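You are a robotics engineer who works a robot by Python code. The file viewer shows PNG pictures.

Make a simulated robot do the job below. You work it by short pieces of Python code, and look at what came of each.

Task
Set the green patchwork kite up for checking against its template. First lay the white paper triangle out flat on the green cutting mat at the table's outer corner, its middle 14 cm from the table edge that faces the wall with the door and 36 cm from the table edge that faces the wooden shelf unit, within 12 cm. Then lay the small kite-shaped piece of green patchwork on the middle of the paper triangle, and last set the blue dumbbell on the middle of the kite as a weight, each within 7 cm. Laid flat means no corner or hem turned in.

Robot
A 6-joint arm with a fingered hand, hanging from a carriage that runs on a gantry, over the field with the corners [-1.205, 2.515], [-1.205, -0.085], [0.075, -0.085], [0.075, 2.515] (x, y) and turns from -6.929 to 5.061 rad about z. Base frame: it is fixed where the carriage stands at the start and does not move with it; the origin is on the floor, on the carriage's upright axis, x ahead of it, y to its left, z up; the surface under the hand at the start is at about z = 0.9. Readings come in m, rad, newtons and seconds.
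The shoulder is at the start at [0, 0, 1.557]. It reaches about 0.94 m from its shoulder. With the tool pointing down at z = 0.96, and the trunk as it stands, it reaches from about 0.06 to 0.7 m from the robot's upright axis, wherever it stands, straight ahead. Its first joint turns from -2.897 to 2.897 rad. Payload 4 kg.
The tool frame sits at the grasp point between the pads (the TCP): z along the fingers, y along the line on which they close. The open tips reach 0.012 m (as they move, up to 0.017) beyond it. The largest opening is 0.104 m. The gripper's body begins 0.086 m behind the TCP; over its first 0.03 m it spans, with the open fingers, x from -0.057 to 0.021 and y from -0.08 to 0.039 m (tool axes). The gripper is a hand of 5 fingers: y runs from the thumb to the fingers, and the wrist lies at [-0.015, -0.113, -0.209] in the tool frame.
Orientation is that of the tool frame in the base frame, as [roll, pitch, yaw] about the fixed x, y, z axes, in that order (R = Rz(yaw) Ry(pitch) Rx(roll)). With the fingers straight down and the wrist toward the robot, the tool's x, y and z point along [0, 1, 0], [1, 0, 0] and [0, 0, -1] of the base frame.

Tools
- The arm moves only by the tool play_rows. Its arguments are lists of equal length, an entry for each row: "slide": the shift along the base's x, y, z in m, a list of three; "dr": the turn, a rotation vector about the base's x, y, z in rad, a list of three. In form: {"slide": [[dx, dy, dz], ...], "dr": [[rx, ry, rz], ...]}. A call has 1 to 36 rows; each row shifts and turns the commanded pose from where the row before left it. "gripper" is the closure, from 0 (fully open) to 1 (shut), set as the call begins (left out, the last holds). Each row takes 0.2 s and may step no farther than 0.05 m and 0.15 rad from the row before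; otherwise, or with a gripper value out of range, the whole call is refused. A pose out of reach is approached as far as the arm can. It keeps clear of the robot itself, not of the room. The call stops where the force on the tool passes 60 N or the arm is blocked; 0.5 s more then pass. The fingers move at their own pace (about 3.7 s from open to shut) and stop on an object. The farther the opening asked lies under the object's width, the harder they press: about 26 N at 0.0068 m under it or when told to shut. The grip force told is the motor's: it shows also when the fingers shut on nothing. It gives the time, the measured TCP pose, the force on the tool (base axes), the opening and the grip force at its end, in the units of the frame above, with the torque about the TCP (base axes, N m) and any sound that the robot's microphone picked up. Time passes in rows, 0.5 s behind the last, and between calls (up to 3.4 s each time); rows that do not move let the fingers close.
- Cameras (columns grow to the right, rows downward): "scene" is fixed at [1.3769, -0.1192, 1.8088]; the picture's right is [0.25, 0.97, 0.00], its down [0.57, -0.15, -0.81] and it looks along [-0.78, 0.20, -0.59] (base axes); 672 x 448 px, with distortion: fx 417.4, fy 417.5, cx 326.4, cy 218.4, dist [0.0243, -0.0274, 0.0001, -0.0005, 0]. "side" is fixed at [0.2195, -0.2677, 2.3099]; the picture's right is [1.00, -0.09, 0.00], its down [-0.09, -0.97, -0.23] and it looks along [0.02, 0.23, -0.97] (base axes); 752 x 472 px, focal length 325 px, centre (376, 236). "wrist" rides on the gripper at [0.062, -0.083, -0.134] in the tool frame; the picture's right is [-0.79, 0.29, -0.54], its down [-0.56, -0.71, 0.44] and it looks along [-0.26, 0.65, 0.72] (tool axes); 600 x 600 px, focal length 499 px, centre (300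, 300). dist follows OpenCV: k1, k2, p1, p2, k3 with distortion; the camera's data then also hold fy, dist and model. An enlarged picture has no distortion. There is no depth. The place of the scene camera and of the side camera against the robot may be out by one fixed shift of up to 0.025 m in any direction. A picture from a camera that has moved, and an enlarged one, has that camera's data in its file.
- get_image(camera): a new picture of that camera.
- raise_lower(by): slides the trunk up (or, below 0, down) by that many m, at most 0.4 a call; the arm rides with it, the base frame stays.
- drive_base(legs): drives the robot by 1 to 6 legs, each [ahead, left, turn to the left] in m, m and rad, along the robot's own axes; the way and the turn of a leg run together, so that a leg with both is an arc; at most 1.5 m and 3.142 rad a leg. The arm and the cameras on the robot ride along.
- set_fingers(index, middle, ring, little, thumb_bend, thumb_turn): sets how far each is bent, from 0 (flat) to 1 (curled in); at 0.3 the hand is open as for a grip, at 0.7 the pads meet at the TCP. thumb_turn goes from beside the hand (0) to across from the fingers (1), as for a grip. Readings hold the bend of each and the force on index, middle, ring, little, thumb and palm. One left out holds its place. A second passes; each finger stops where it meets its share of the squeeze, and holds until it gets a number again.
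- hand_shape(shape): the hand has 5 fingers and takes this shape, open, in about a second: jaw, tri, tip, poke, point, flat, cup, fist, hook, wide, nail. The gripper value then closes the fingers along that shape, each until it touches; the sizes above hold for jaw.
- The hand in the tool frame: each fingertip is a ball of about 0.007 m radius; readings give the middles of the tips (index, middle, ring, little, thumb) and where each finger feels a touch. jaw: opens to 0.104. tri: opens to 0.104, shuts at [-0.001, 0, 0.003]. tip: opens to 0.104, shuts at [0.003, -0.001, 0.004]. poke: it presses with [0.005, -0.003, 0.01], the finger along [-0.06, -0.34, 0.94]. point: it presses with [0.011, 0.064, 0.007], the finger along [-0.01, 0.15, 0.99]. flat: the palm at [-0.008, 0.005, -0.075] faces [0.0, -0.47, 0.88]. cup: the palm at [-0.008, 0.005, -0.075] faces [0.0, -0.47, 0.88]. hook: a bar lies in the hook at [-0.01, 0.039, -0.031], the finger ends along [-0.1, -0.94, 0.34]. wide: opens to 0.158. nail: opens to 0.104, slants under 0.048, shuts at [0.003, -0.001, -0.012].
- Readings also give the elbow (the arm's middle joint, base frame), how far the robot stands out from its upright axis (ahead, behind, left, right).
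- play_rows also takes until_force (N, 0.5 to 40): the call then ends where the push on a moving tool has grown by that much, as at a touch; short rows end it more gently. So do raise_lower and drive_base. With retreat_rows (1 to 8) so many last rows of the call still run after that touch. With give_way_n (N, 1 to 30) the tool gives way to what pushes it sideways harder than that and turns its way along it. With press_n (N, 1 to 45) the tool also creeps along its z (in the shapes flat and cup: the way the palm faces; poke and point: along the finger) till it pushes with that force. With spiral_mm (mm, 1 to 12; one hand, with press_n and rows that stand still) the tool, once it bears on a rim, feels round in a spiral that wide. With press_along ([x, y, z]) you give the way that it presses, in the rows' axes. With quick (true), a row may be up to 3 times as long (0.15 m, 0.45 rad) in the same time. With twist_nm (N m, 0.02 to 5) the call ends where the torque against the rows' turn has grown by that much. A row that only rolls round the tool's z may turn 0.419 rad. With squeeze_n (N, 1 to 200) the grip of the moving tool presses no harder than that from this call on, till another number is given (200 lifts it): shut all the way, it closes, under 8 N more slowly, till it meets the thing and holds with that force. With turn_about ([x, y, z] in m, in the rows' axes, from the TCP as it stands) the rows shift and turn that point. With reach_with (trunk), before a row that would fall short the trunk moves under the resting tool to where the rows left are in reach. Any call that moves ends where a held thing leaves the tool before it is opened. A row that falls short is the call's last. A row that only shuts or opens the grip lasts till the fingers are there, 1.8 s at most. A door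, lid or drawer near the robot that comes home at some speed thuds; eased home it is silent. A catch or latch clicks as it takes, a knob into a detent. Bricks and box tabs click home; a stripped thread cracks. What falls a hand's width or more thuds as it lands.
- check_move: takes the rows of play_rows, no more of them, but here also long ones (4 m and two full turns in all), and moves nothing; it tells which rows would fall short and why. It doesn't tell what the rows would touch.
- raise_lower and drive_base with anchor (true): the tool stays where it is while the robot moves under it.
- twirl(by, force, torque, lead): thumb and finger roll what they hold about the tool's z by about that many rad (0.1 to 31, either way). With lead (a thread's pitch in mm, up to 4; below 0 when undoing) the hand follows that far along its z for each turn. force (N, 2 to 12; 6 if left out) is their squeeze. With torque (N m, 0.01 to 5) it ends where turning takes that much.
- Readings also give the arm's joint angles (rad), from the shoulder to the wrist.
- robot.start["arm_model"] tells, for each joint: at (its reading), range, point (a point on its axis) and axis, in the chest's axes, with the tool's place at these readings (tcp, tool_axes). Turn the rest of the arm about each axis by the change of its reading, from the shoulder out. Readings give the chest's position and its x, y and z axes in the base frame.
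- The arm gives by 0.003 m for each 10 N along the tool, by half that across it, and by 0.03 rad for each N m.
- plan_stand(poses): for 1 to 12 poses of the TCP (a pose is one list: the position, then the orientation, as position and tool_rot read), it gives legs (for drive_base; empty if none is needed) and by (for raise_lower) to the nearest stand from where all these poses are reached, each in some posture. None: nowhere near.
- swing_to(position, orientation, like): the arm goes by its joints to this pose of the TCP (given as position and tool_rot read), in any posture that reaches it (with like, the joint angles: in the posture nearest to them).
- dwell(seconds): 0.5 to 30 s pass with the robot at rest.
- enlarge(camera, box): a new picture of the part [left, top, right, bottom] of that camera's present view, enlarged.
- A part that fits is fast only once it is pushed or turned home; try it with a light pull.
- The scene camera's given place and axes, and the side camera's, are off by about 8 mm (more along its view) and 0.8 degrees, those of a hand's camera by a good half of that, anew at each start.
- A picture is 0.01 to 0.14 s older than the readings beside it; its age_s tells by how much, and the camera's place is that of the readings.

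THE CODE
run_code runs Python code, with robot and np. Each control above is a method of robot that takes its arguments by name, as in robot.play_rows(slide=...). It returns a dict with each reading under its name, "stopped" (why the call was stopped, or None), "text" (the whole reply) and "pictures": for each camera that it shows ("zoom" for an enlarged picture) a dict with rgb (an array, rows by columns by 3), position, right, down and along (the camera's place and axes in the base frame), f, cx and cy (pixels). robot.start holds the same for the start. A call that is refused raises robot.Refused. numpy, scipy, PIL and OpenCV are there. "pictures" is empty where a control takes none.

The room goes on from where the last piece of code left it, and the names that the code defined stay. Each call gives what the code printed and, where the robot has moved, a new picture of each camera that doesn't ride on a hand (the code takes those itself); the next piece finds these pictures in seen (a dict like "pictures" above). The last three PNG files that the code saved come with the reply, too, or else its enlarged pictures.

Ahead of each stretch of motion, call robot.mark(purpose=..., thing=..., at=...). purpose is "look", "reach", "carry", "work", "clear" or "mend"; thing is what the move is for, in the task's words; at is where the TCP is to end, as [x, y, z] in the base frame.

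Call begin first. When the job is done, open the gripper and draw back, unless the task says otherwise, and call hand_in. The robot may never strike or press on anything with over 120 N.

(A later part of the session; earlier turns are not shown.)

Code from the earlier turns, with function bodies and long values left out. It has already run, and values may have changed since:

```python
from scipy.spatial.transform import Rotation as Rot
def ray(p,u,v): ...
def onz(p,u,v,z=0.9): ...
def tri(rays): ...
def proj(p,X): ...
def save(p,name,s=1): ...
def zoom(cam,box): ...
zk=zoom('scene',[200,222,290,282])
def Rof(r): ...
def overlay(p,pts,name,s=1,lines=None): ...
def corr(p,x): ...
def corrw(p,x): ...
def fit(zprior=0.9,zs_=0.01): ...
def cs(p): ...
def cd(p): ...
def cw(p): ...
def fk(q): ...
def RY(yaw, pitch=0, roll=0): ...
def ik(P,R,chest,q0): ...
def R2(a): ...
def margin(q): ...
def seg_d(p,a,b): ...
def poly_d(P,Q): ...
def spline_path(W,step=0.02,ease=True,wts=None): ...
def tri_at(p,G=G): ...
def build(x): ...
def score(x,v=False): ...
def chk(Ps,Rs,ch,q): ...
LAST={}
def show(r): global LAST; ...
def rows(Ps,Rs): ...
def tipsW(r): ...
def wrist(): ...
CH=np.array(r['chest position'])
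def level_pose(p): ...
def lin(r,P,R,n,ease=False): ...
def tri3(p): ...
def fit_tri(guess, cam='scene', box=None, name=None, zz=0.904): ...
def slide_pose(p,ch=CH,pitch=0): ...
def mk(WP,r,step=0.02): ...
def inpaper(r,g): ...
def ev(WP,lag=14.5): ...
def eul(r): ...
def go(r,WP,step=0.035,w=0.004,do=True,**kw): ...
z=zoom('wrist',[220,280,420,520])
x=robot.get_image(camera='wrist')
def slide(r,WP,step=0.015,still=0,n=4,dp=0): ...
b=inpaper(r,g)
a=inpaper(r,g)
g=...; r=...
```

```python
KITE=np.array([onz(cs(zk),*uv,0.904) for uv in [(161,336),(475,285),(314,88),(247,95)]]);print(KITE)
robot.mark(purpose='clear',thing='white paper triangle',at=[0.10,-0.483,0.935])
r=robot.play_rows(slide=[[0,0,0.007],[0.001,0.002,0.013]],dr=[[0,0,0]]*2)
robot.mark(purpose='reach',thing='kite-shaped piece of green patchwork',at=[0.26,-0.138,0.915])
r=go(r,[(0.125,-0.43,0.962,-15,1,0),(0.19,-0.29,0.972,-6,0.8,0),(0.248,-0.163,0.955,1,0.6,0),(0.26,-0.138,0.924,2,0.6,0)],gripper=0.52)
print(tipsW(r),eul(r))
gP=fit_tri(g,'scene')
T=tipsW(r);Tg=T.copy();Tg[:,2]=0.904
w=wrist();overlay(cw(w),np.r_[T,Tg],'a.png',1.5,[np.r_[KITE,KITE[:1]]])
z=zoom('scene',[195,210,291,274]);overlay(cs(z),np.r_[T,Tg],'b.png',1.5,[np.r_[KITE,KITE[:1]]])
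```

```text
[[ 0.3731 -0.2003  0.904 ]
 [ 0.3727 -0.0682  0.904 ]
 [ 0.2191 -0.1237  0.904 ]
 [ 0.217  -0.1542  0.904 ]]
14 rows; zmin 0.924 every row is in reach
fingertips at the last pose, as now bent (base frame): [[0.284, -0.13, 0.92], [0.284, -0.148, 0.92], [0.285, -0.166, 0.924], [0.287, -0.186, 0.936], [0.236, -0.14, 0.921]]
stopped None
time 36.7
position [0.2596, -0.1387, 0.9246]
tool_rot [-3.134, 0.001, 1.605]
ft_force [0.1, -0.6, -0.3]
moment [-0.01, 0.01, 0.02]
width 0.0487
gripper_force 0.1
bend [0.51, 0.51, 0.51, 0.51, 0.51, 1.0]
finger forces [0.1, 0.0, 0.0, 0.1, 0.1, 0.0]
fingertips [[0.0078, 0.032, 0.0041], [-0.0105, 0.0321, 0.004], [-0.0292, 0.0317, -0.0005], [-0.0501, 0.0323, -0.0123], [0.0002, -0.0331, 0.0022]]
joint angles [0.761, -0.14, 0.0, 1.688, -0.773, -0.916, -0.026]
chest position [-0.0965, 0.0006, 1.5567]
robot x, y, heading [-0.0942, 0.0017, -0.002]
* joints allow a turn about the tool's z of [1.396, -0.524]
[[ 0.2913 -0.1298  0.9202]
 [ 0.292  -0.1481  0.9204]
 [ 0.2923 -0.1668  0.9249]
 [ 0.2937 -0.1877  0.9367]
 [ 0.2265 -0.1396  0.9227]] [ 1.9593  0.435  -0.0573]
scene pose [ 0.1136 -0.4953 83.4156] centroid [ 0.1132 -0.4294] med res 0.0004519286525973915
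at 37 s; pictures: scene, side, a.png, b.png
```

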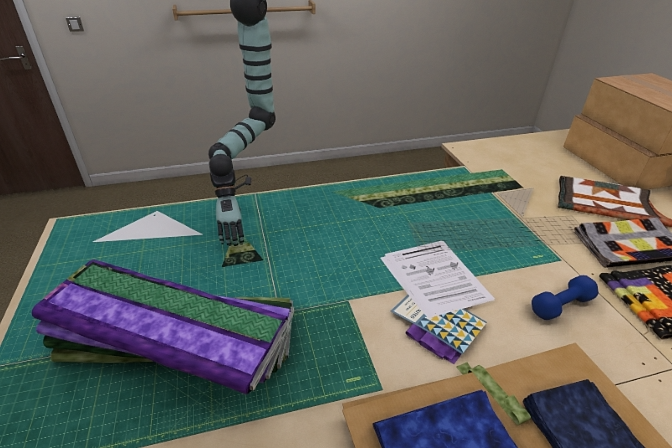

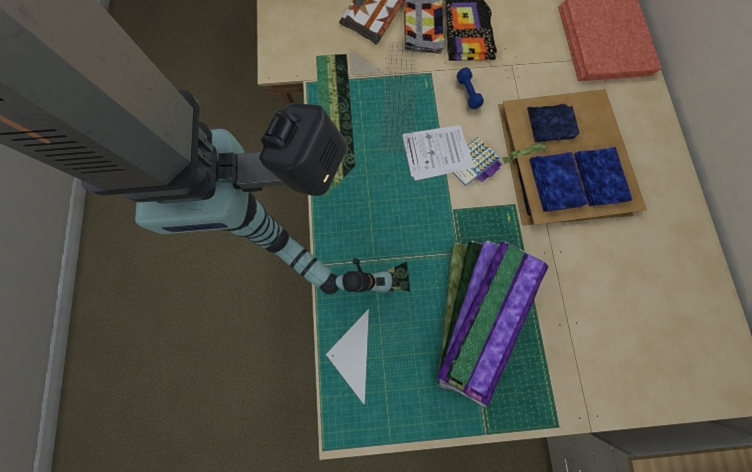

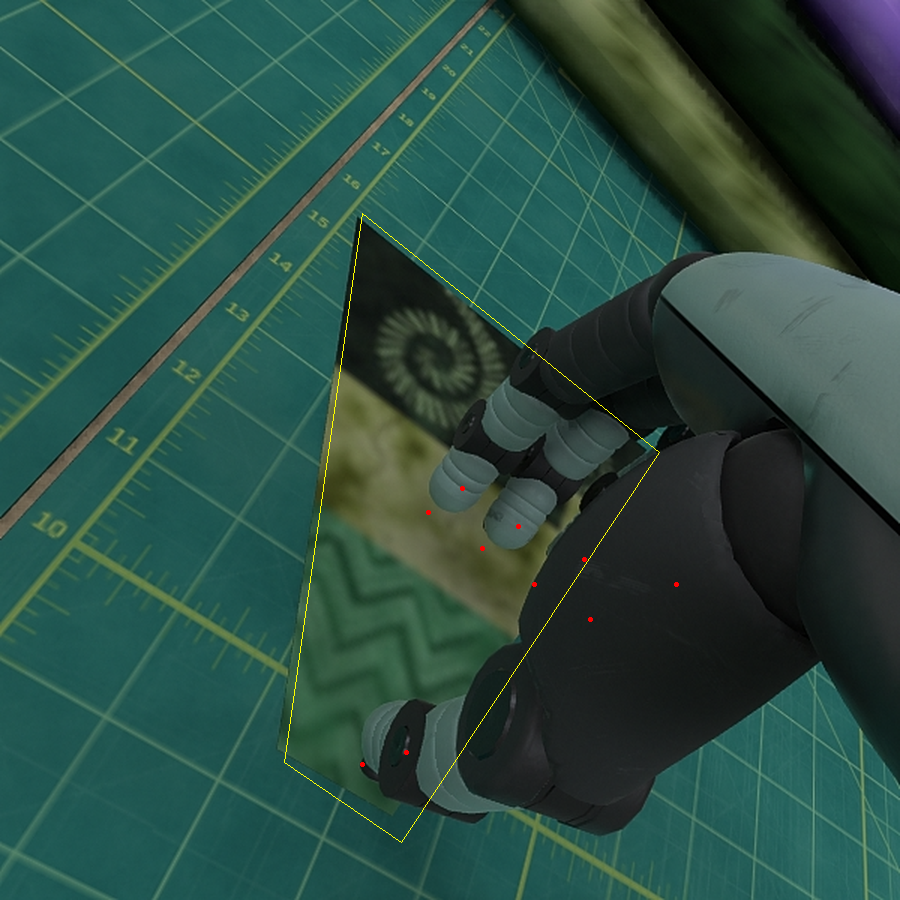

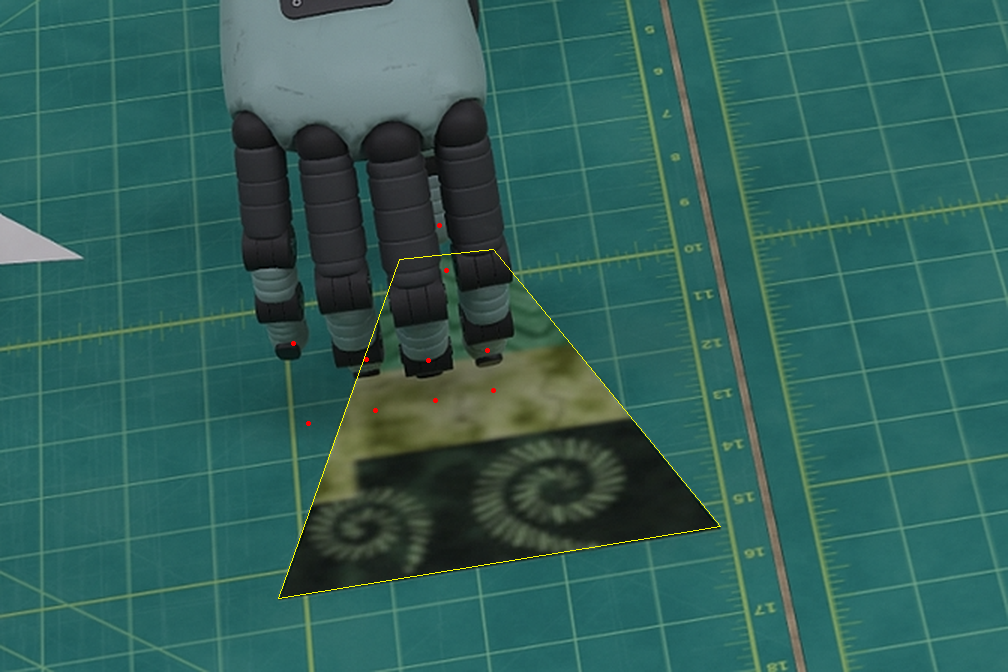

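```python
Ps,Rs=lin(r,[0.2625,-0.1375,0.917],RY(2,-0.6,0),2)
Ps+=[Ps[-1]]*5;Rs+=[Rs[-1]]*5
r=robot.play_rows(**rows(Ps,Rs),press_n=6,press_along=[0,0,-1]);show(r);print(eul(r))
F=np.array(r['ft_force']);M=np.array(r['moment']);print('cop',(-M[1]-0.012*F[0])/F[2],(M[0]-0.012*F[1])/F[2])
z=zoom('wrist',[160,260,460,560]);save(z,'a.png',1.5)
```

```text
stopped None
time 38.6
position [0.2635, -0.1384, 0.914]
tool_rot [3.132, 0.0, 1.606]
ft_force [0.4, 1.7, 5.7]
moment [0.0, 0.18, -0.04]
width 0.0502
gripper_force 0.1
bend [0.51, 0.51, 0.51, 0.51, 0.51, 1.0]
finger forces [0.0, 0.0, 0.0, 0.0, 0.9, 0.0]
fingertips [[0.0078, 0.032, 0.0041], [-0.0105, 0.0321, 0.004], [-0.0292, 0.0317, -0.0005], [-0.0501, 0.0323, -0.0123], [0.0005, -0.0339, 0.0028]]
joint angles [0.75, -0.138, 0.0, 1.644, -0.731, -0.871, -0.07]
chest position [-0.0965, 0.0007, 1.5567]
robot x, y, heading [-0.0942, 0.0017, -0.002]
* mean force [-0.76, 0.58, 6.63]
* touch [None, None, None, None, [0.0034, -0.0381, 0.0124]]
* joints allow a turn about the tool's z of [1.396, -0.698]
[ 2.017  -0.5496  0.    ]
cop -0.03242105263157895 -0.0035789473684210526
at 39 s; pictures: scene, side, a.png
```

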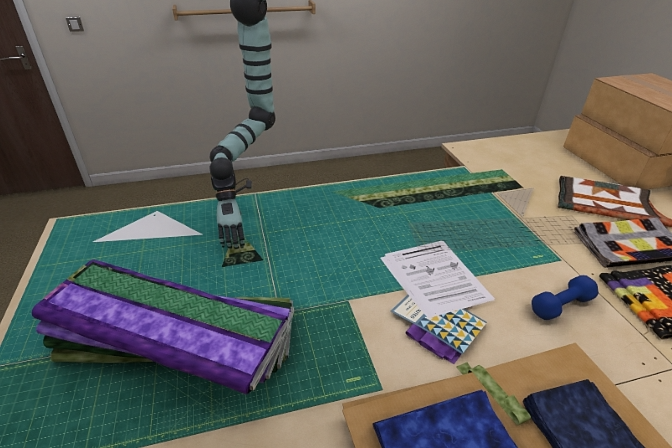

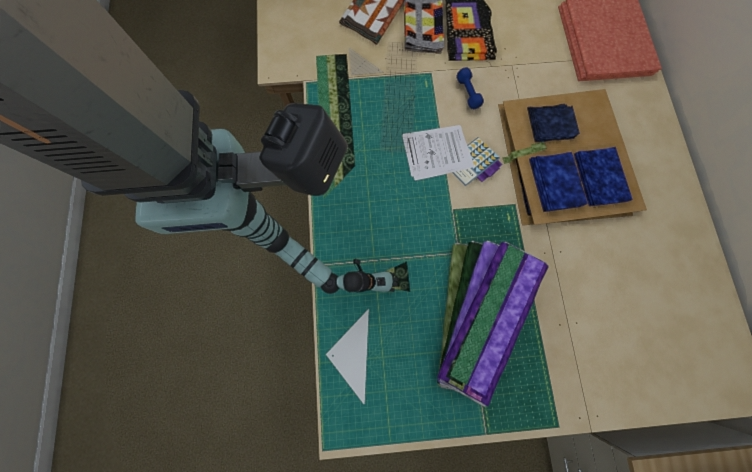

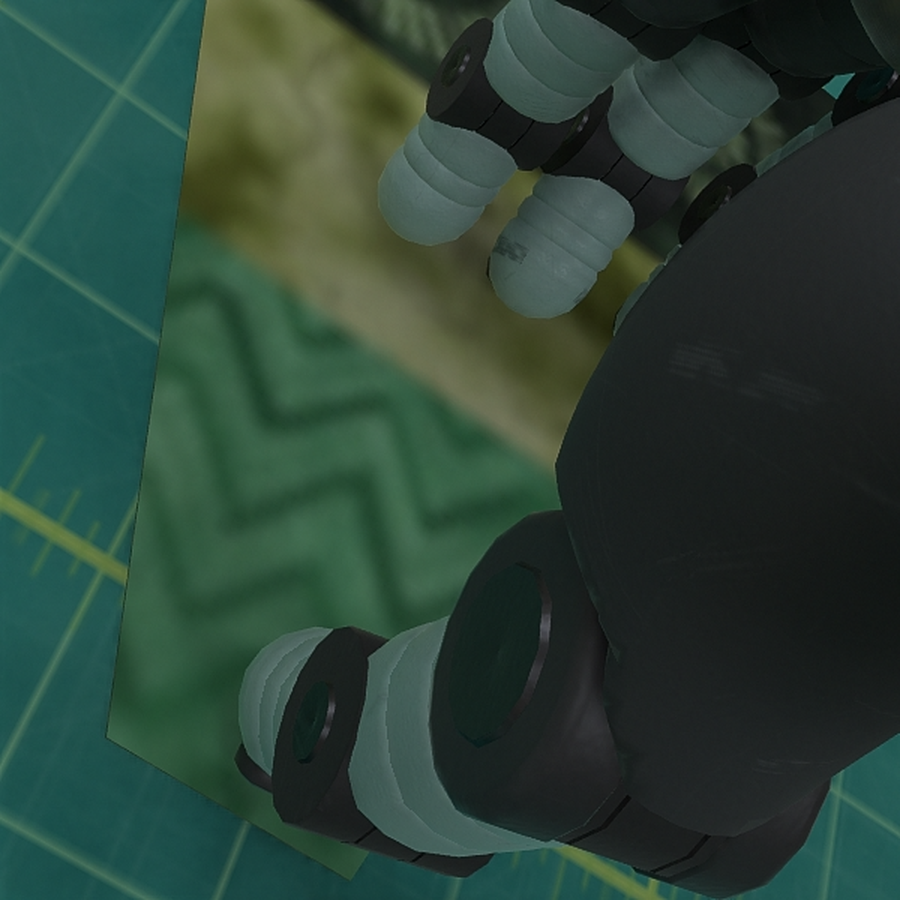

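```python
def cop(r):
    F=np.array(r.get('mean force',r['ft_force']));M=np.array(r['moment']);return np.array([(-M[1]-0.012*F[0])/F[2],(M[0]-0.012*F[1])/F[2]])
Ps,Rs=lin(r,r['position'],RY(2,0.55,0),1)
Ps+=[Ps[-1]]*2;Rs+=[Rs[-1]]*2
r=robot.play_rows(**rows(Ps,Rs),press_n=7,press_along=[0,0,-1]);show(r);print(eul(r),cop(r))
if abs(cop(r)[0])<0.022:
    r=robot.play_rows(slide=[[0,0,0]]*10,dr=[[0,0,0]]*10,gripper=1,squeeze_n=15,press_n=7,press_along=[0,0,-1]);show(r);print(cop(r))
z=zoom('wrist',[160,260,460,560]);save(z,'a.png',1.5)
z=zoom('scene',[195,210,291,274]);save(z,'b.png',1.5)
```

```text
stopped None
time 39.7
position [0.264, -0.1386, 0.9138]
tool_rot [-3.137, -0.001, 1.607]
ft_force [0.3, 0.0, 6.8]
moment [-0.02, -0.04, 0.04]
width 0.0487
gripper_force 0.0
bend [0.51, 0.51, 0.51, 0.51, 0.51, 1.0]
finger forces [0.0, 0.0, 0.1, 0.0, 0.3, 0.0]
fingertips [[0.008, 0.0311, 0.0039], [-0.0097, 0.0329, 0.0021], [-0.0292, 0.0317, -0.0005], [-0.0501, 0.0323, -0.0123], [-0.0001, -0.0319, 0.0025]]
joint angles [0.744, -0.134, 0.0, 1.644, -0.726, -0.883, -0.068]
chest position [-0.0963, 0.0006, 1.5567]
robot x, y, heading [-0.0942, 0.0017, -0.002]
* mean force [-0.51, 0.61, 7.01]
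* joints allow a turn about the tool's z of [1.396, -0.698]
[2.0746 0.2631 0.0573] [ 0.0066 -0.0039]
stopped None
time 44.5
position [0.2632, -0.1387, 0.9146]
tool_rot [-3.134, 0.0, 1.605]
ft_force [-1.0, -0.1, 7.4]
moment [-0.03, 0.05, 0.02]
width 0.0
gripper_force 14.8
bend [0.7, 0.72, 0.72, 0.72, 0.7, 1.0]
finger forces [0.0, 0.0, 0.0, 0.0, 0.1, 0.0]
fingertips [[0.0057, 0.0023, 0.0037], [-0.0103, -0.001, 0.0036], [-0.025, 0.0, -0.0003], [-0.0422, 0.0013, -0.0131], [-0.0005, -0.0047, 0.0036]]
joint angles [0.742, -0.134, 0.0, 1.649, -0.726, -0.89, -0.063]
chest position [-0.0964, 0.0006, 1.5567]
robot x, y, heading [-0.0942, 0.0017, -0.002]
* mean force [-1.33, 0.4, 6.94]
* joints allow a turn about the tool's z of [1.396, -0.698]
[-0.0049 -0.005 ]
at 45 s; pictures: scene, side, a.png, b.png
```

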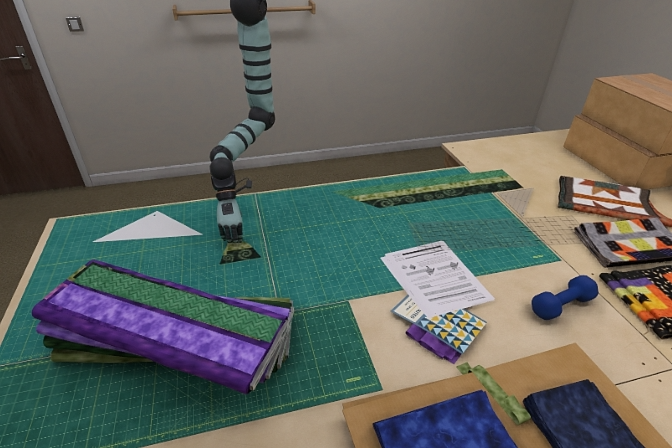

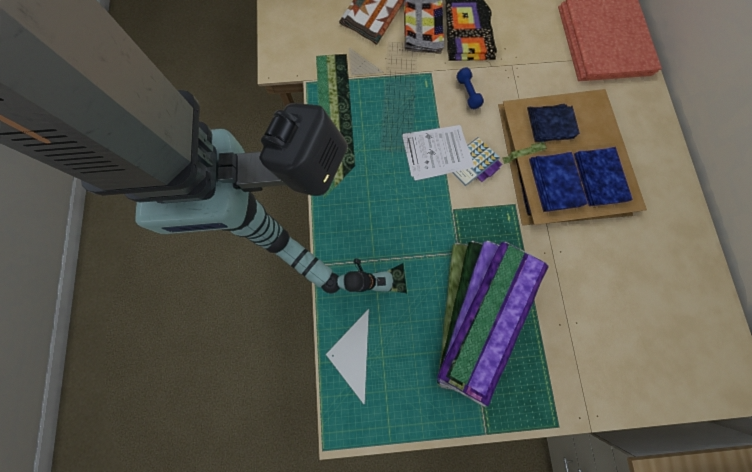

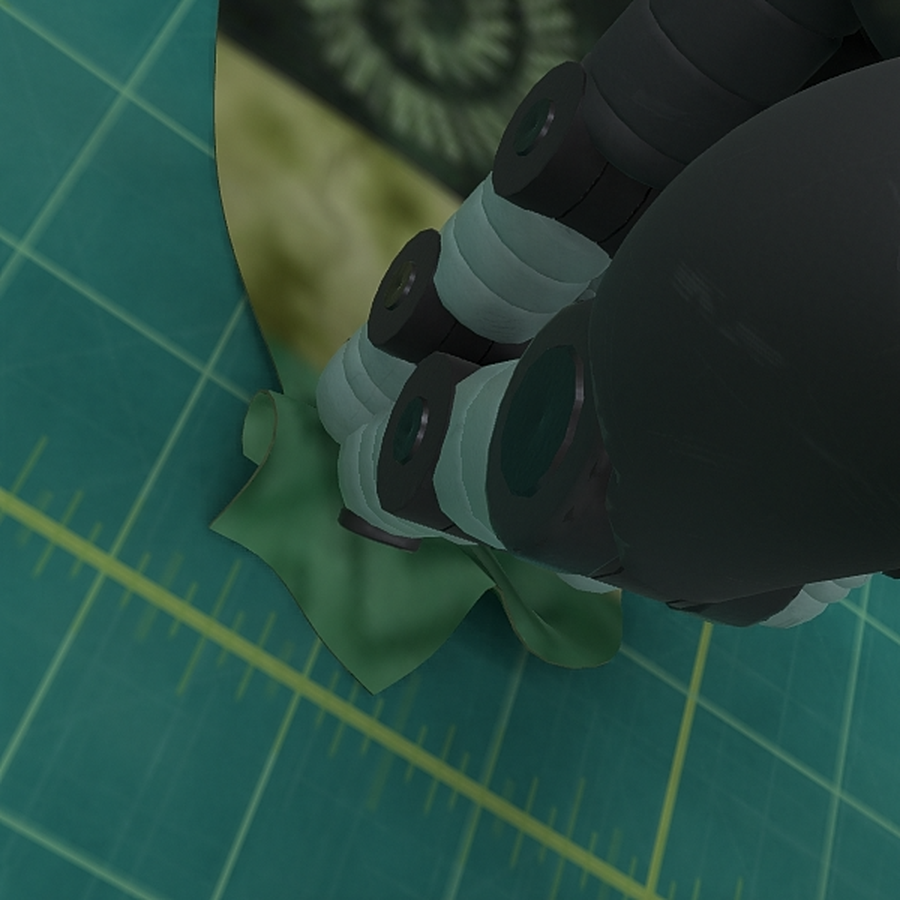

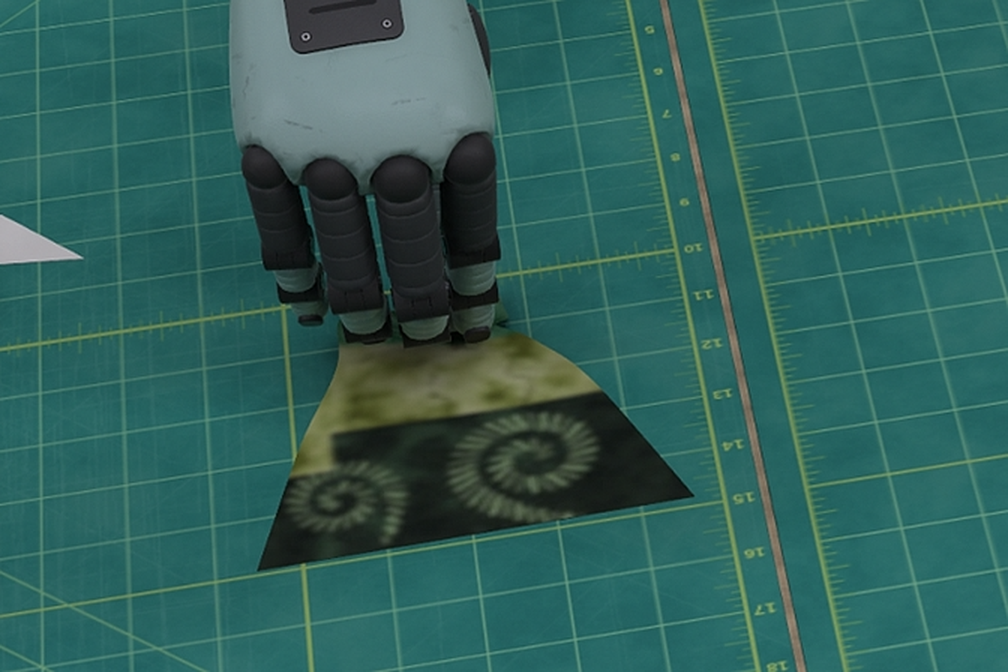

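```python
robot.mark(purpose='carry',thing='kite-shaped piece of green patchwork',at=[0.07,-0.425,0.918])
r=go(r,[(0.266,-0.139,0.95,2,0.4,0),(0.272,-0.145,0.995,1,0.4,0),(0.262,-0.175,1.035,-2,0.4,0)],step=0.016)
z=wrist();save(z,'a.png',1.5)
z=zoom('scene',[175,180,295,260]);save(z,'b.png',1.5)
z=zoom('side',[340,250,440,313]);save(z,'c.png',1.5)
```

```text
11 rows; zmin 0.9146 every row is in reach
fingertips at the last pose, as now bent (base frame): [[0.264, -0.168, 1.029], [0.26, -0.184, 1.029], [0.261, -0.2, 1.033], [0.261, -0.217, 1.045], [0.257, -0.175, 1.029]]
stopped None
time 47.2
position [0.2609, -0.1753, 1.0318]
tool_rot [-3.133, -0.004, 1.536]
ft_force [0.5, 0.4, -0.3]
moment [0.0, -0.01, 0.05]
width 0.0
gripper_force 3.0
bend [0.7, 0.71, 0.71, 0.71, 0.7, 1.0]
finger forces [0.0, 0.0, 0.1, 0.0, 0.0, 0.0]
fingertips [[0.006, 0.0014, 0.0039], [-0.0096, 0.0034, 0.0037], [-0.0258, 0.0047, 0.0], [-0.0438, 0.0052, -0.012], [-0.0023, -0.0072, 0.004]]
joint angles [0.902, 0.024, 0.0, 1.927, -1.447, -1.094, 0.67]
chest position [-0.0966, 0.0006, 1.5567]
robot x, y, heading [-0.0942, 0.0017, -0.002]
* joints allow a turn about the tool's z of [0.175, 0.0]
at 48 s; pictures: scene, side, a.png, b.png, c.png
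```

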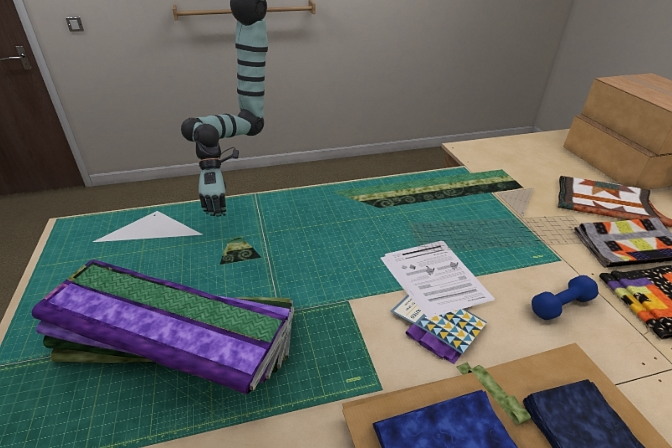

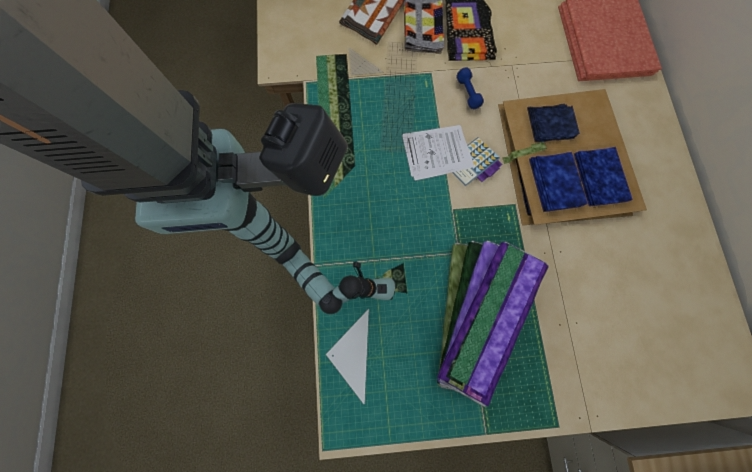

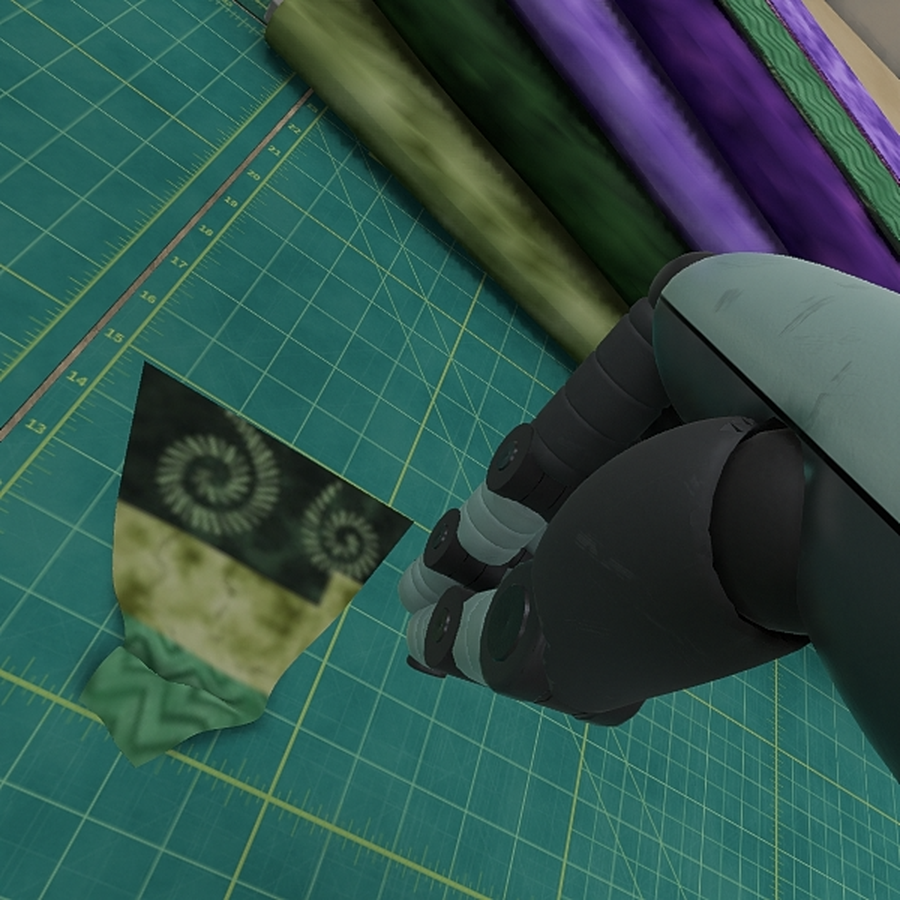

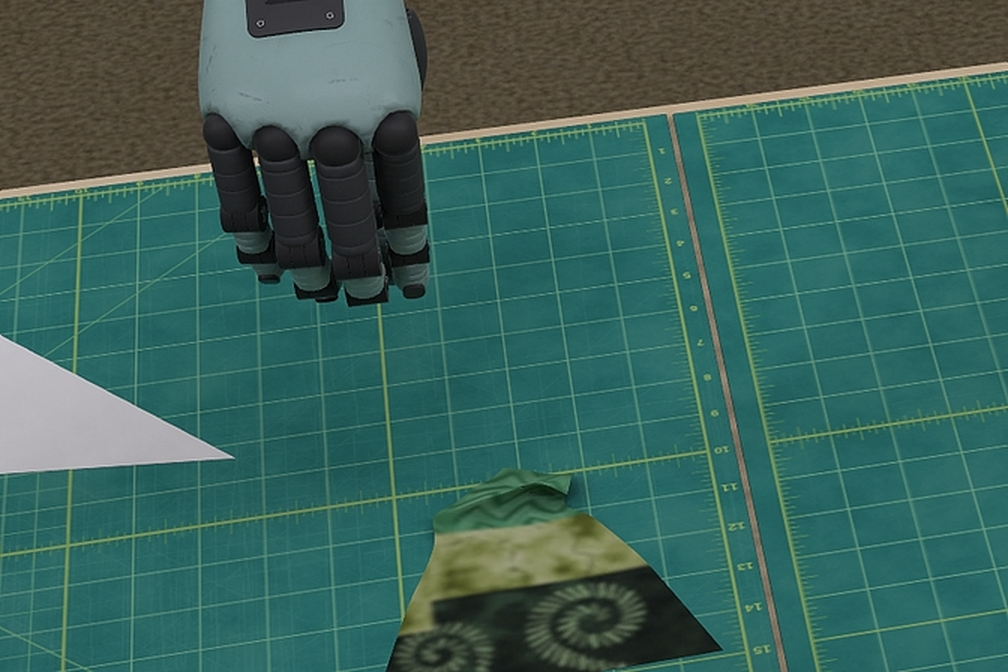

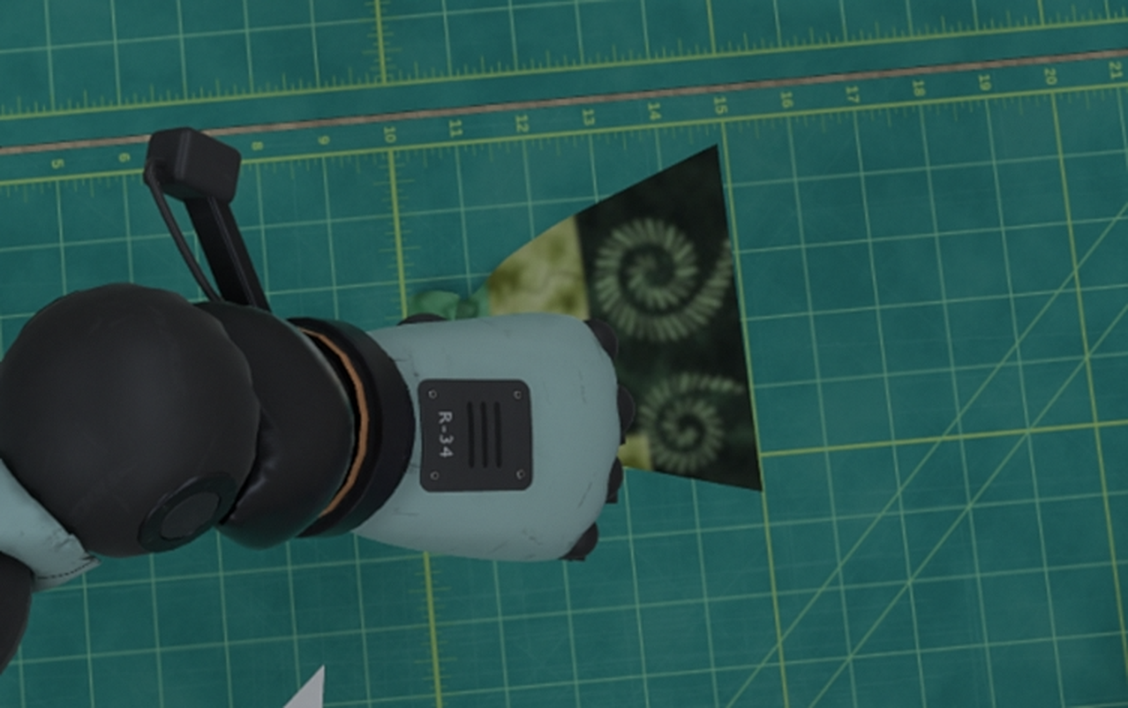

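```python
zw2=zoom('wrist',[30,370,200,540]);save(zw2,'a.png',1.5)
zk2=zoom('scene',[217,230,259,258]);save(zk2,'b.png',1.5)
zw3=zoom('wrist',[240,330,390,480]);save(zw3,'c.png',1.5)
W2=wrist();r2=r
```

```text
at 51 s; pictures: a.png, b.png, c.png
```

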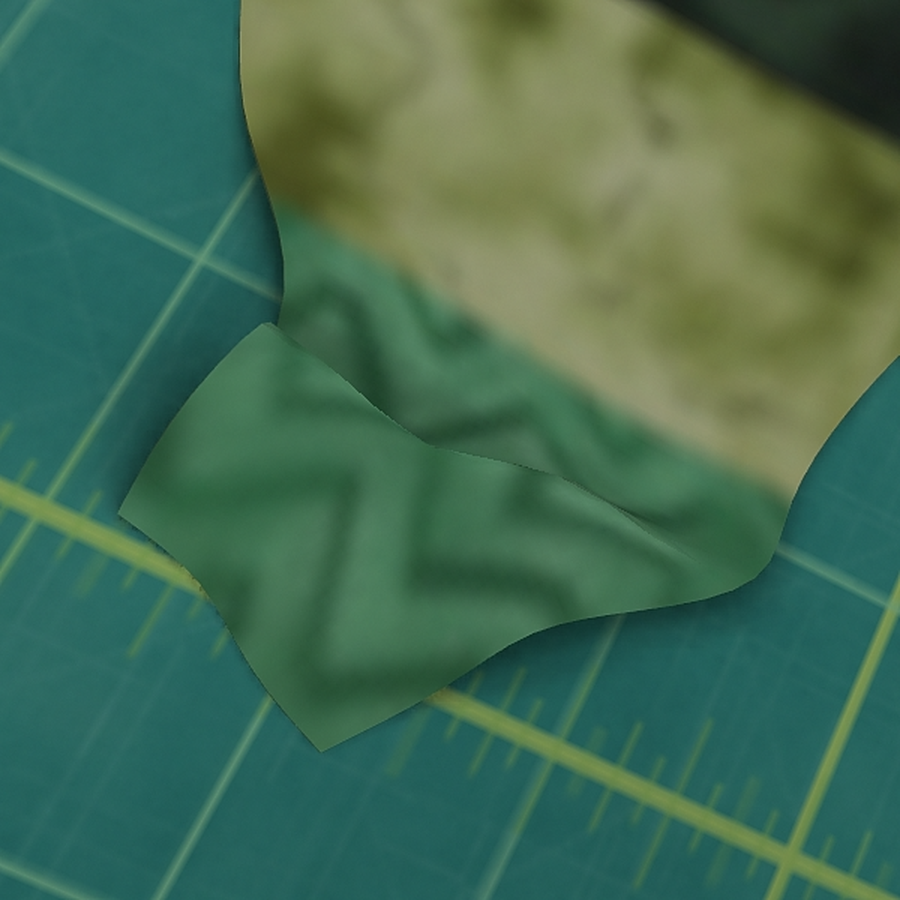

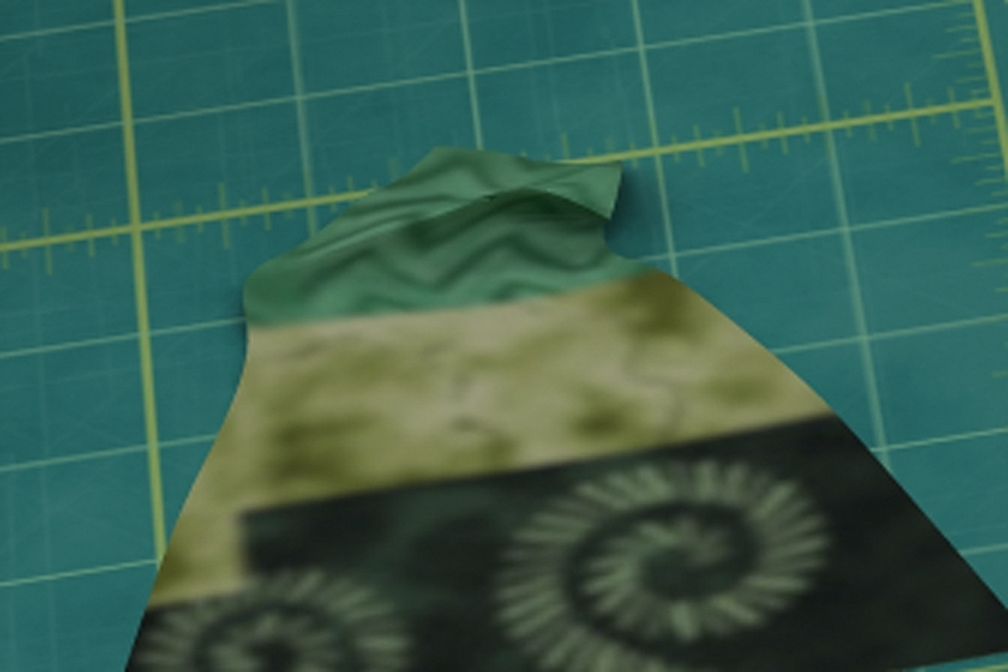

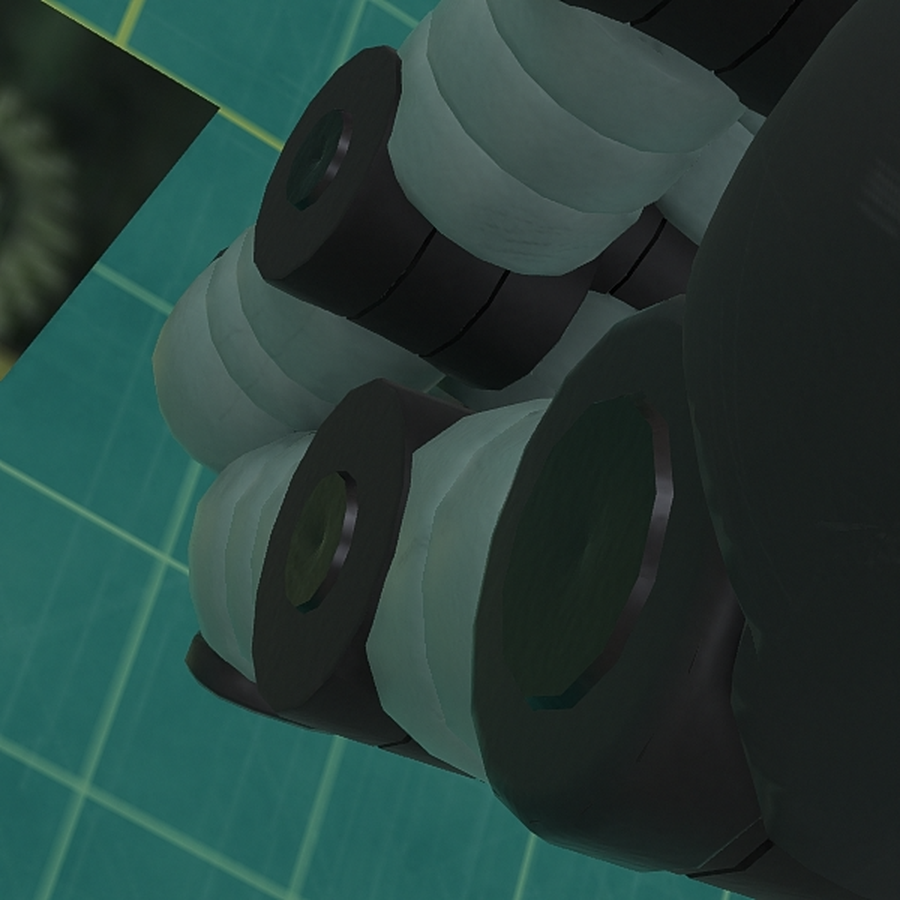

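```python
for n,a,b in [('c',(119,514),(623,161)),('d',(322,751),(437,149)),('ridgeL',(268,322),(611,218)),('ridgeM',(430,444),(520,190)),('gyL',(277,205),(655,270)),('gyR',(790,505),(247,330))]:
    A=np.array(a)/1.5;B=np.array(b)/1.5
    print(n,onz(cw(zw2),*A,0.904),onz(cs(zk2),*B,0.904),tri([ray(cw(zw2),*A),ray(cs(zk2),*B)]))
print(onz(cw(W2),145/1.5,361/1.5,0.904),onz(cw(W2),415/1.5,521/1.5,0.904))
print(tri_at(gP))
# carry feasibility
q=np.array([0.75,-0.138,0,1.644,-0.731,-0.871,-0.07])
for z in (0.98,1.0):
  A=spline_path([(0.275,-0.14,0.915,0,0,0),(0.272,-0.15,z-0.02,-3,0,0),(0.235,-0.26,z,-15,0,-3),(0.17,-0.39,z,-17,0,-4),(0.125,-0.428,z-0.025,-11,0,-2),(0.095,-0.428,0.94,-7,0,0),(0.08,-0.426,0.917,-7,0,0)],0.025,wts=np.array([1,1,1,0,0,0]))
  chk(A[:,:3],[RY(*a[3:]) for a in A],CH,q)
```

```text
c [ 0.2392 -0.1209  0.904 ] [ 0.2344 -0.1214  0.904 ] (array([ 0.2385, -0.1211,  0.9072]), [0.0003, 0.0003])
d [ 0.229  -0.1461  0.904 ] [ 0.2249 -0.1481  0.904 ] (array([ 0.2285, -0.1469,  0.9066]), [0.0011, 0.0011])
ridgeL [ 0.259  -0.1233  0.904 ] [ 0.2476 -0.1243  0.904 ] (array([ 0.2569, -0.1235,  0.9113]), [0.0007, 0.0007])
ridgeM [ 0.2558 -0.1416  0.904 ] [ 0.2377 -0.1368  0.904 ] (array([ 0.2524, -0.1383,  0.9158]), [0.0017, 0.0017])
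gyL [ 0.2688 -0.1184  0.904 ] [ 0.2613 -0.119   0.904 ] (array([ 0.2672, -0.1186,  0.9087]), [0.0004, 0.0004])
gyR [ 0.2656 -0.1754  0.904 ] [ 0.2611 -0.178   0.904 ] (array([ 0.2647, -0.1764,  0.9065]), [0.0015, 0.0015])
[ 0.3586 -0.0746  0.904 ] [ 0.3617 -0.2031  0.904 ]
[[ 0.1435 -0.6153]
 [ 0.0061 -0.4172]
 [ 0.1899 -0.2558]]
[0.81 0.79 0.74 0.68 0.64 0.62 0.63 0.64 0.64 0.61 0.58 0.52 0.47 0.41
 0.37 0.33 0.29 0.21 0.18 0.22 0.24]
[0.81 0.79 0.73 0.64 0.56 0.51 0.49 0.5  0.51 0.52 0.5  0.46 0.41 0.35
 0.29 0.24 0.19 0.16 0.15 0.18 0.22 0.24]
at 51 s; pictures: none, as the robot has not moved
```

```python
robot.mark(purpose='mend',thing='kite-shaped piece of green patchwork',at=[0.2805,-0.137,0.914])
r=go(r,[(0.275,-0.148,0.975,0,0.5,0),(0.2805,-0.137,0.919,0,0.5,0)],step=0.016,gripper=0.43)
Ps,Rs=lin(r,[0.2805,-0.137,0.916],RY(0,0.5,0),1)
Ps+=[Ps[-1]]*3;Rs+=[Rs[-1]]*3
r=robot.play_rows(**rows(Ps,Rs),press_n=8,press_along=[0,0,-1]);show(r);print(eul(r),cop(r))
z=zoom('wrist',[140,260,460,580]);save(z,'a.png',1.2)
if abs(cop(r)[0])<0.025:
    r=robot.play_rows(slide=[[0,0,0]]*6,dr=[[0,0,0]]*6,gripper=0.76,press_n=8,press_along=[0,0,-1]);show(r);print(eul(r),cop(r))
    z=zoom('wrist',[140,260,460,580]);save(z,'b.png',1.2)
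z=zoom('scene',[195,210,291,274]);save(z,'c.png',1.2)
```

```text
10 rows; zmin 0.919 every row is in reach
fingertips at the last pose, as now bent (base frame): [[0.283, -0.13, 0.916], [0.284, -0.146, 0.917], [0.285, -0.162, 0.92], [0.286, -0.18, 0.932], [0.273, -0.137, 0.917]]
stopped None
time 53.4
position [0.2794, -0.1352, 0.9182]
tool_rot [-3.136, 0.0, 1.579]
ft_force [0.0, -0.4, 0.5]
moment [0.0, 0.01, -0.02]
width 0.0608
gripper_force 0.0
bend [0.47, 0.47, 0.47, 0.48, 0.46, 0.99]
finger forces [0.1, 0.1, 0.0, 0.1, 0.0, 0.1]
fingertips [[0.0092, 0.0372, 0.0042], [-0.0098, 0.037, 0.004], [-0.0295, 0.0367, 0.0005], [-0.0511, 0.0367, -0.0125], [-0.0003, -0.0383, 0.0034]]
joint angles [0.674, -0.112, 0.0, 1.639, -0.648, -0.897, -0.044]
chest position [-0.0965, 0.0006, 1.5567]
robot x, y, heading [-0.0942, 0.0017, -0.002]
* joints allow a turn about the tool's z of [1.396, -0.698]
stopped None
time 54.7
position [0.2826, -0.138, 0.9155]
tool_rot [-3.141, 0.006, 1.567]
ft_force [-1.5, 1.8, 7.9]
moment [0.07, -0.29, 0.05]
width 0.0579
gripper_force 0.1
bend [0.47, 0.48, 0.47, 0.48, 0.49, 1.0]
finger forces [0.3, 0.0, 0.0, 0.0, 0.0, 0.0]
fingertips [[0.0092, 0.0372, 0.0042], [-0.0104, 0.0369, 0.0026], [-0.0295, 0.0367, 0.0005], [-0.0511, 0.0367, -0.0125], [-0.0003, -0.0374, 0.0032]]
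joint angles [0.663, -0.113, 0.0, 1.623, -0.607, -0.876, -0.068]
chest position [-0.0964, 0.0007, 1.5567]
robot x, y, heading [-0.0942, 0.0017, -0.002]
* mean force [-1.17, 1.83, 7.99]
* joints allow a turn about the tool's z of [1.396, -0.873]
[-0.2177  0.034  -0.3438] [0.0381 0.006 ]
at 55 s; pictures: scene, side, a.png, c.png
```

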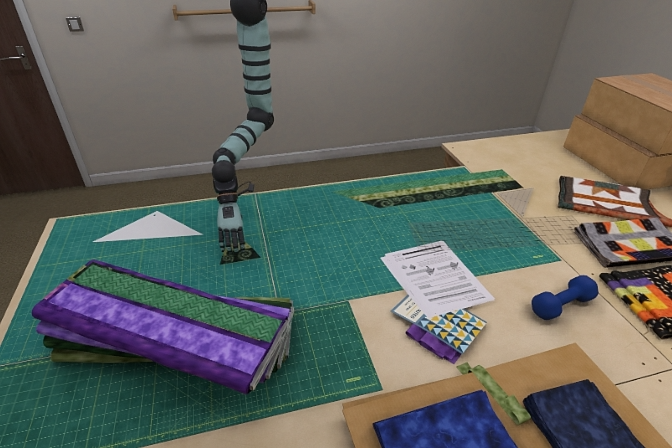

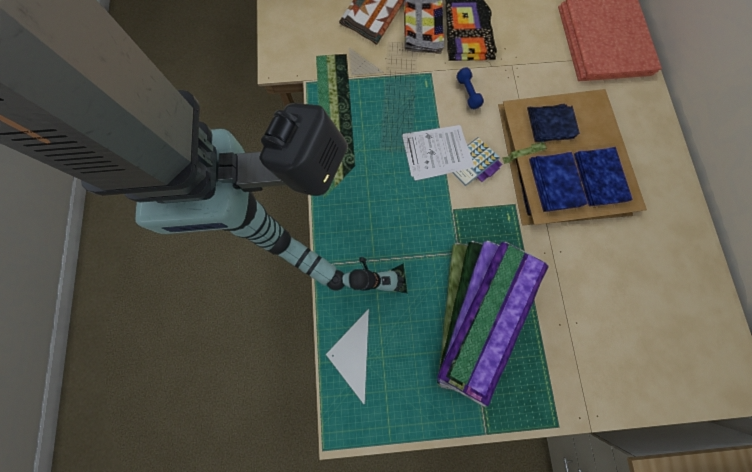

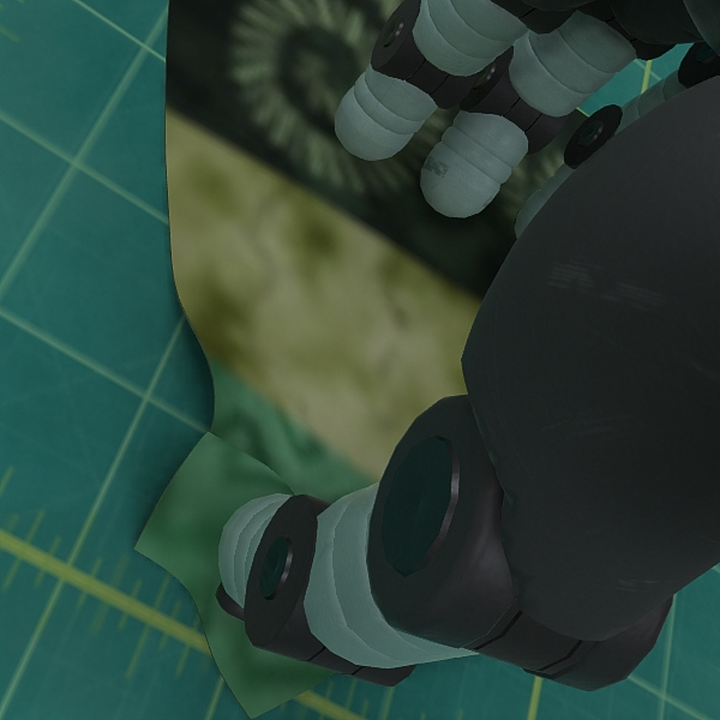

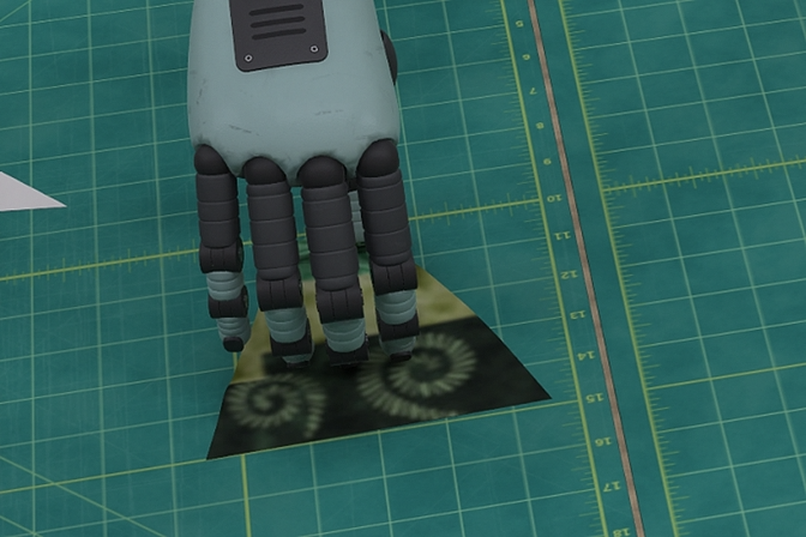

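```python
def press(dp=0,n=3,N=8,**kw):
    ax=Rot.from_euler('z',eul(LAST)[0],degrees=True).apply([0,np.radians(dp),0])
    r=robot.play_rows(slide=[[0,0,0]]*n,dr=[ax.tolist()]+[[0,0,0]]*(n-1),press_n=N,press_along=[0,0,-1],**kw);show(r);print(eul(r),'cop',cop(r));return r
r=press(-0.7)
if abs(cop(r)[0])<0.028:
    r=press(0,6,gripper=0.76)
z=zoom('wrist',[140,260,460,580]);save(z,'b.png',1.5)
z=zoom('scene',[195,210,291,274]);save(z,'c.png',1.2)
```

```text
stopped None
time 56.0
position [0.2839, -0.1387, 0.9138]
tool_rot [3.136, 0.01, 1.561]
ft_force [-0.7, -0.2, 9.4]
moment [0.0, 0.14, 0.04]
width 0.0602
gripper_force 0.0
bend [0.47, 0.47, 0.47, 0.48, 0.46, 1.0]
finger forces [0.0, 0.1, 0.0, 0.0, 2.8, 0.0]
fingertips [[0.0092, 0.0372, 0.0042], [-0.0094, 0.0368, 0.0045], [-0.0295, 0.0367, 0.0005], [-0.0511, 0.0367, -0.0125], [-0.0003, -0.0374, 0.0032]]
joint angles [0.661, -0.117, 0.0, 1.627, -0.595, -0.869, -0.075]
chest position [-0.0964, 0.0006, 1.5567]
robot x, y, heading [-0.0942, 0.0017, -0.002]
* mean force [-0.68, 1.26, 9.31]
* touch [None, None, None, None, [0.004, -0.0417, 0.0116]]
* joints allow a turn about the tool's z of [1.396, -0.873]
[-0.5581 -0.3204 -0.573 ] cop [-0.0142 -0.0016]
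stopped None
time 58.5
position [0.2854, -0.1392, 0.913]
tool_rot [3.135, 0.005, 1.564]
ft_force [1.5, -0.5, 9.4]
moment [-0.04, 0.01, 0.0]
width 0.0139
gripper_force 0.8
bend [0.71, 0.68, 0.71, 0.71, 0.62, 1.0]
finger forces [0.0, 0.1, 0.0, 0.1, 0.5, 0.0]
fingertips [[0.0061, 0.0076, 0.004], [-0.0109, 0.0092, 0.0035], [-0.0267, 0.0048, -0.0005], [-0.044, 0.0057, -0.0127], [0.0002, -0.0143, 0.0024]]
joint angles [0.665, -0.113, 0.0, 1.618, -0.606, -0.866, -0.07]
chest position [-0.096, 0.0006, 1.5567]
robot x, y, heading [-0.0942, 0.0017, -0.002]
* mean force [1.42, 0.82, 6.88]
* touch [None, None, None, None, [0.0042, -0.0169, 0.0111]]
* joints allow a turn about the tool's z of [1.396, -0.873]
[-0.3875 -0.3777 -0.2865] cop [-0.0039 -0.0072]
at 59 s; pictures: scene, side, b.png, c.png
```

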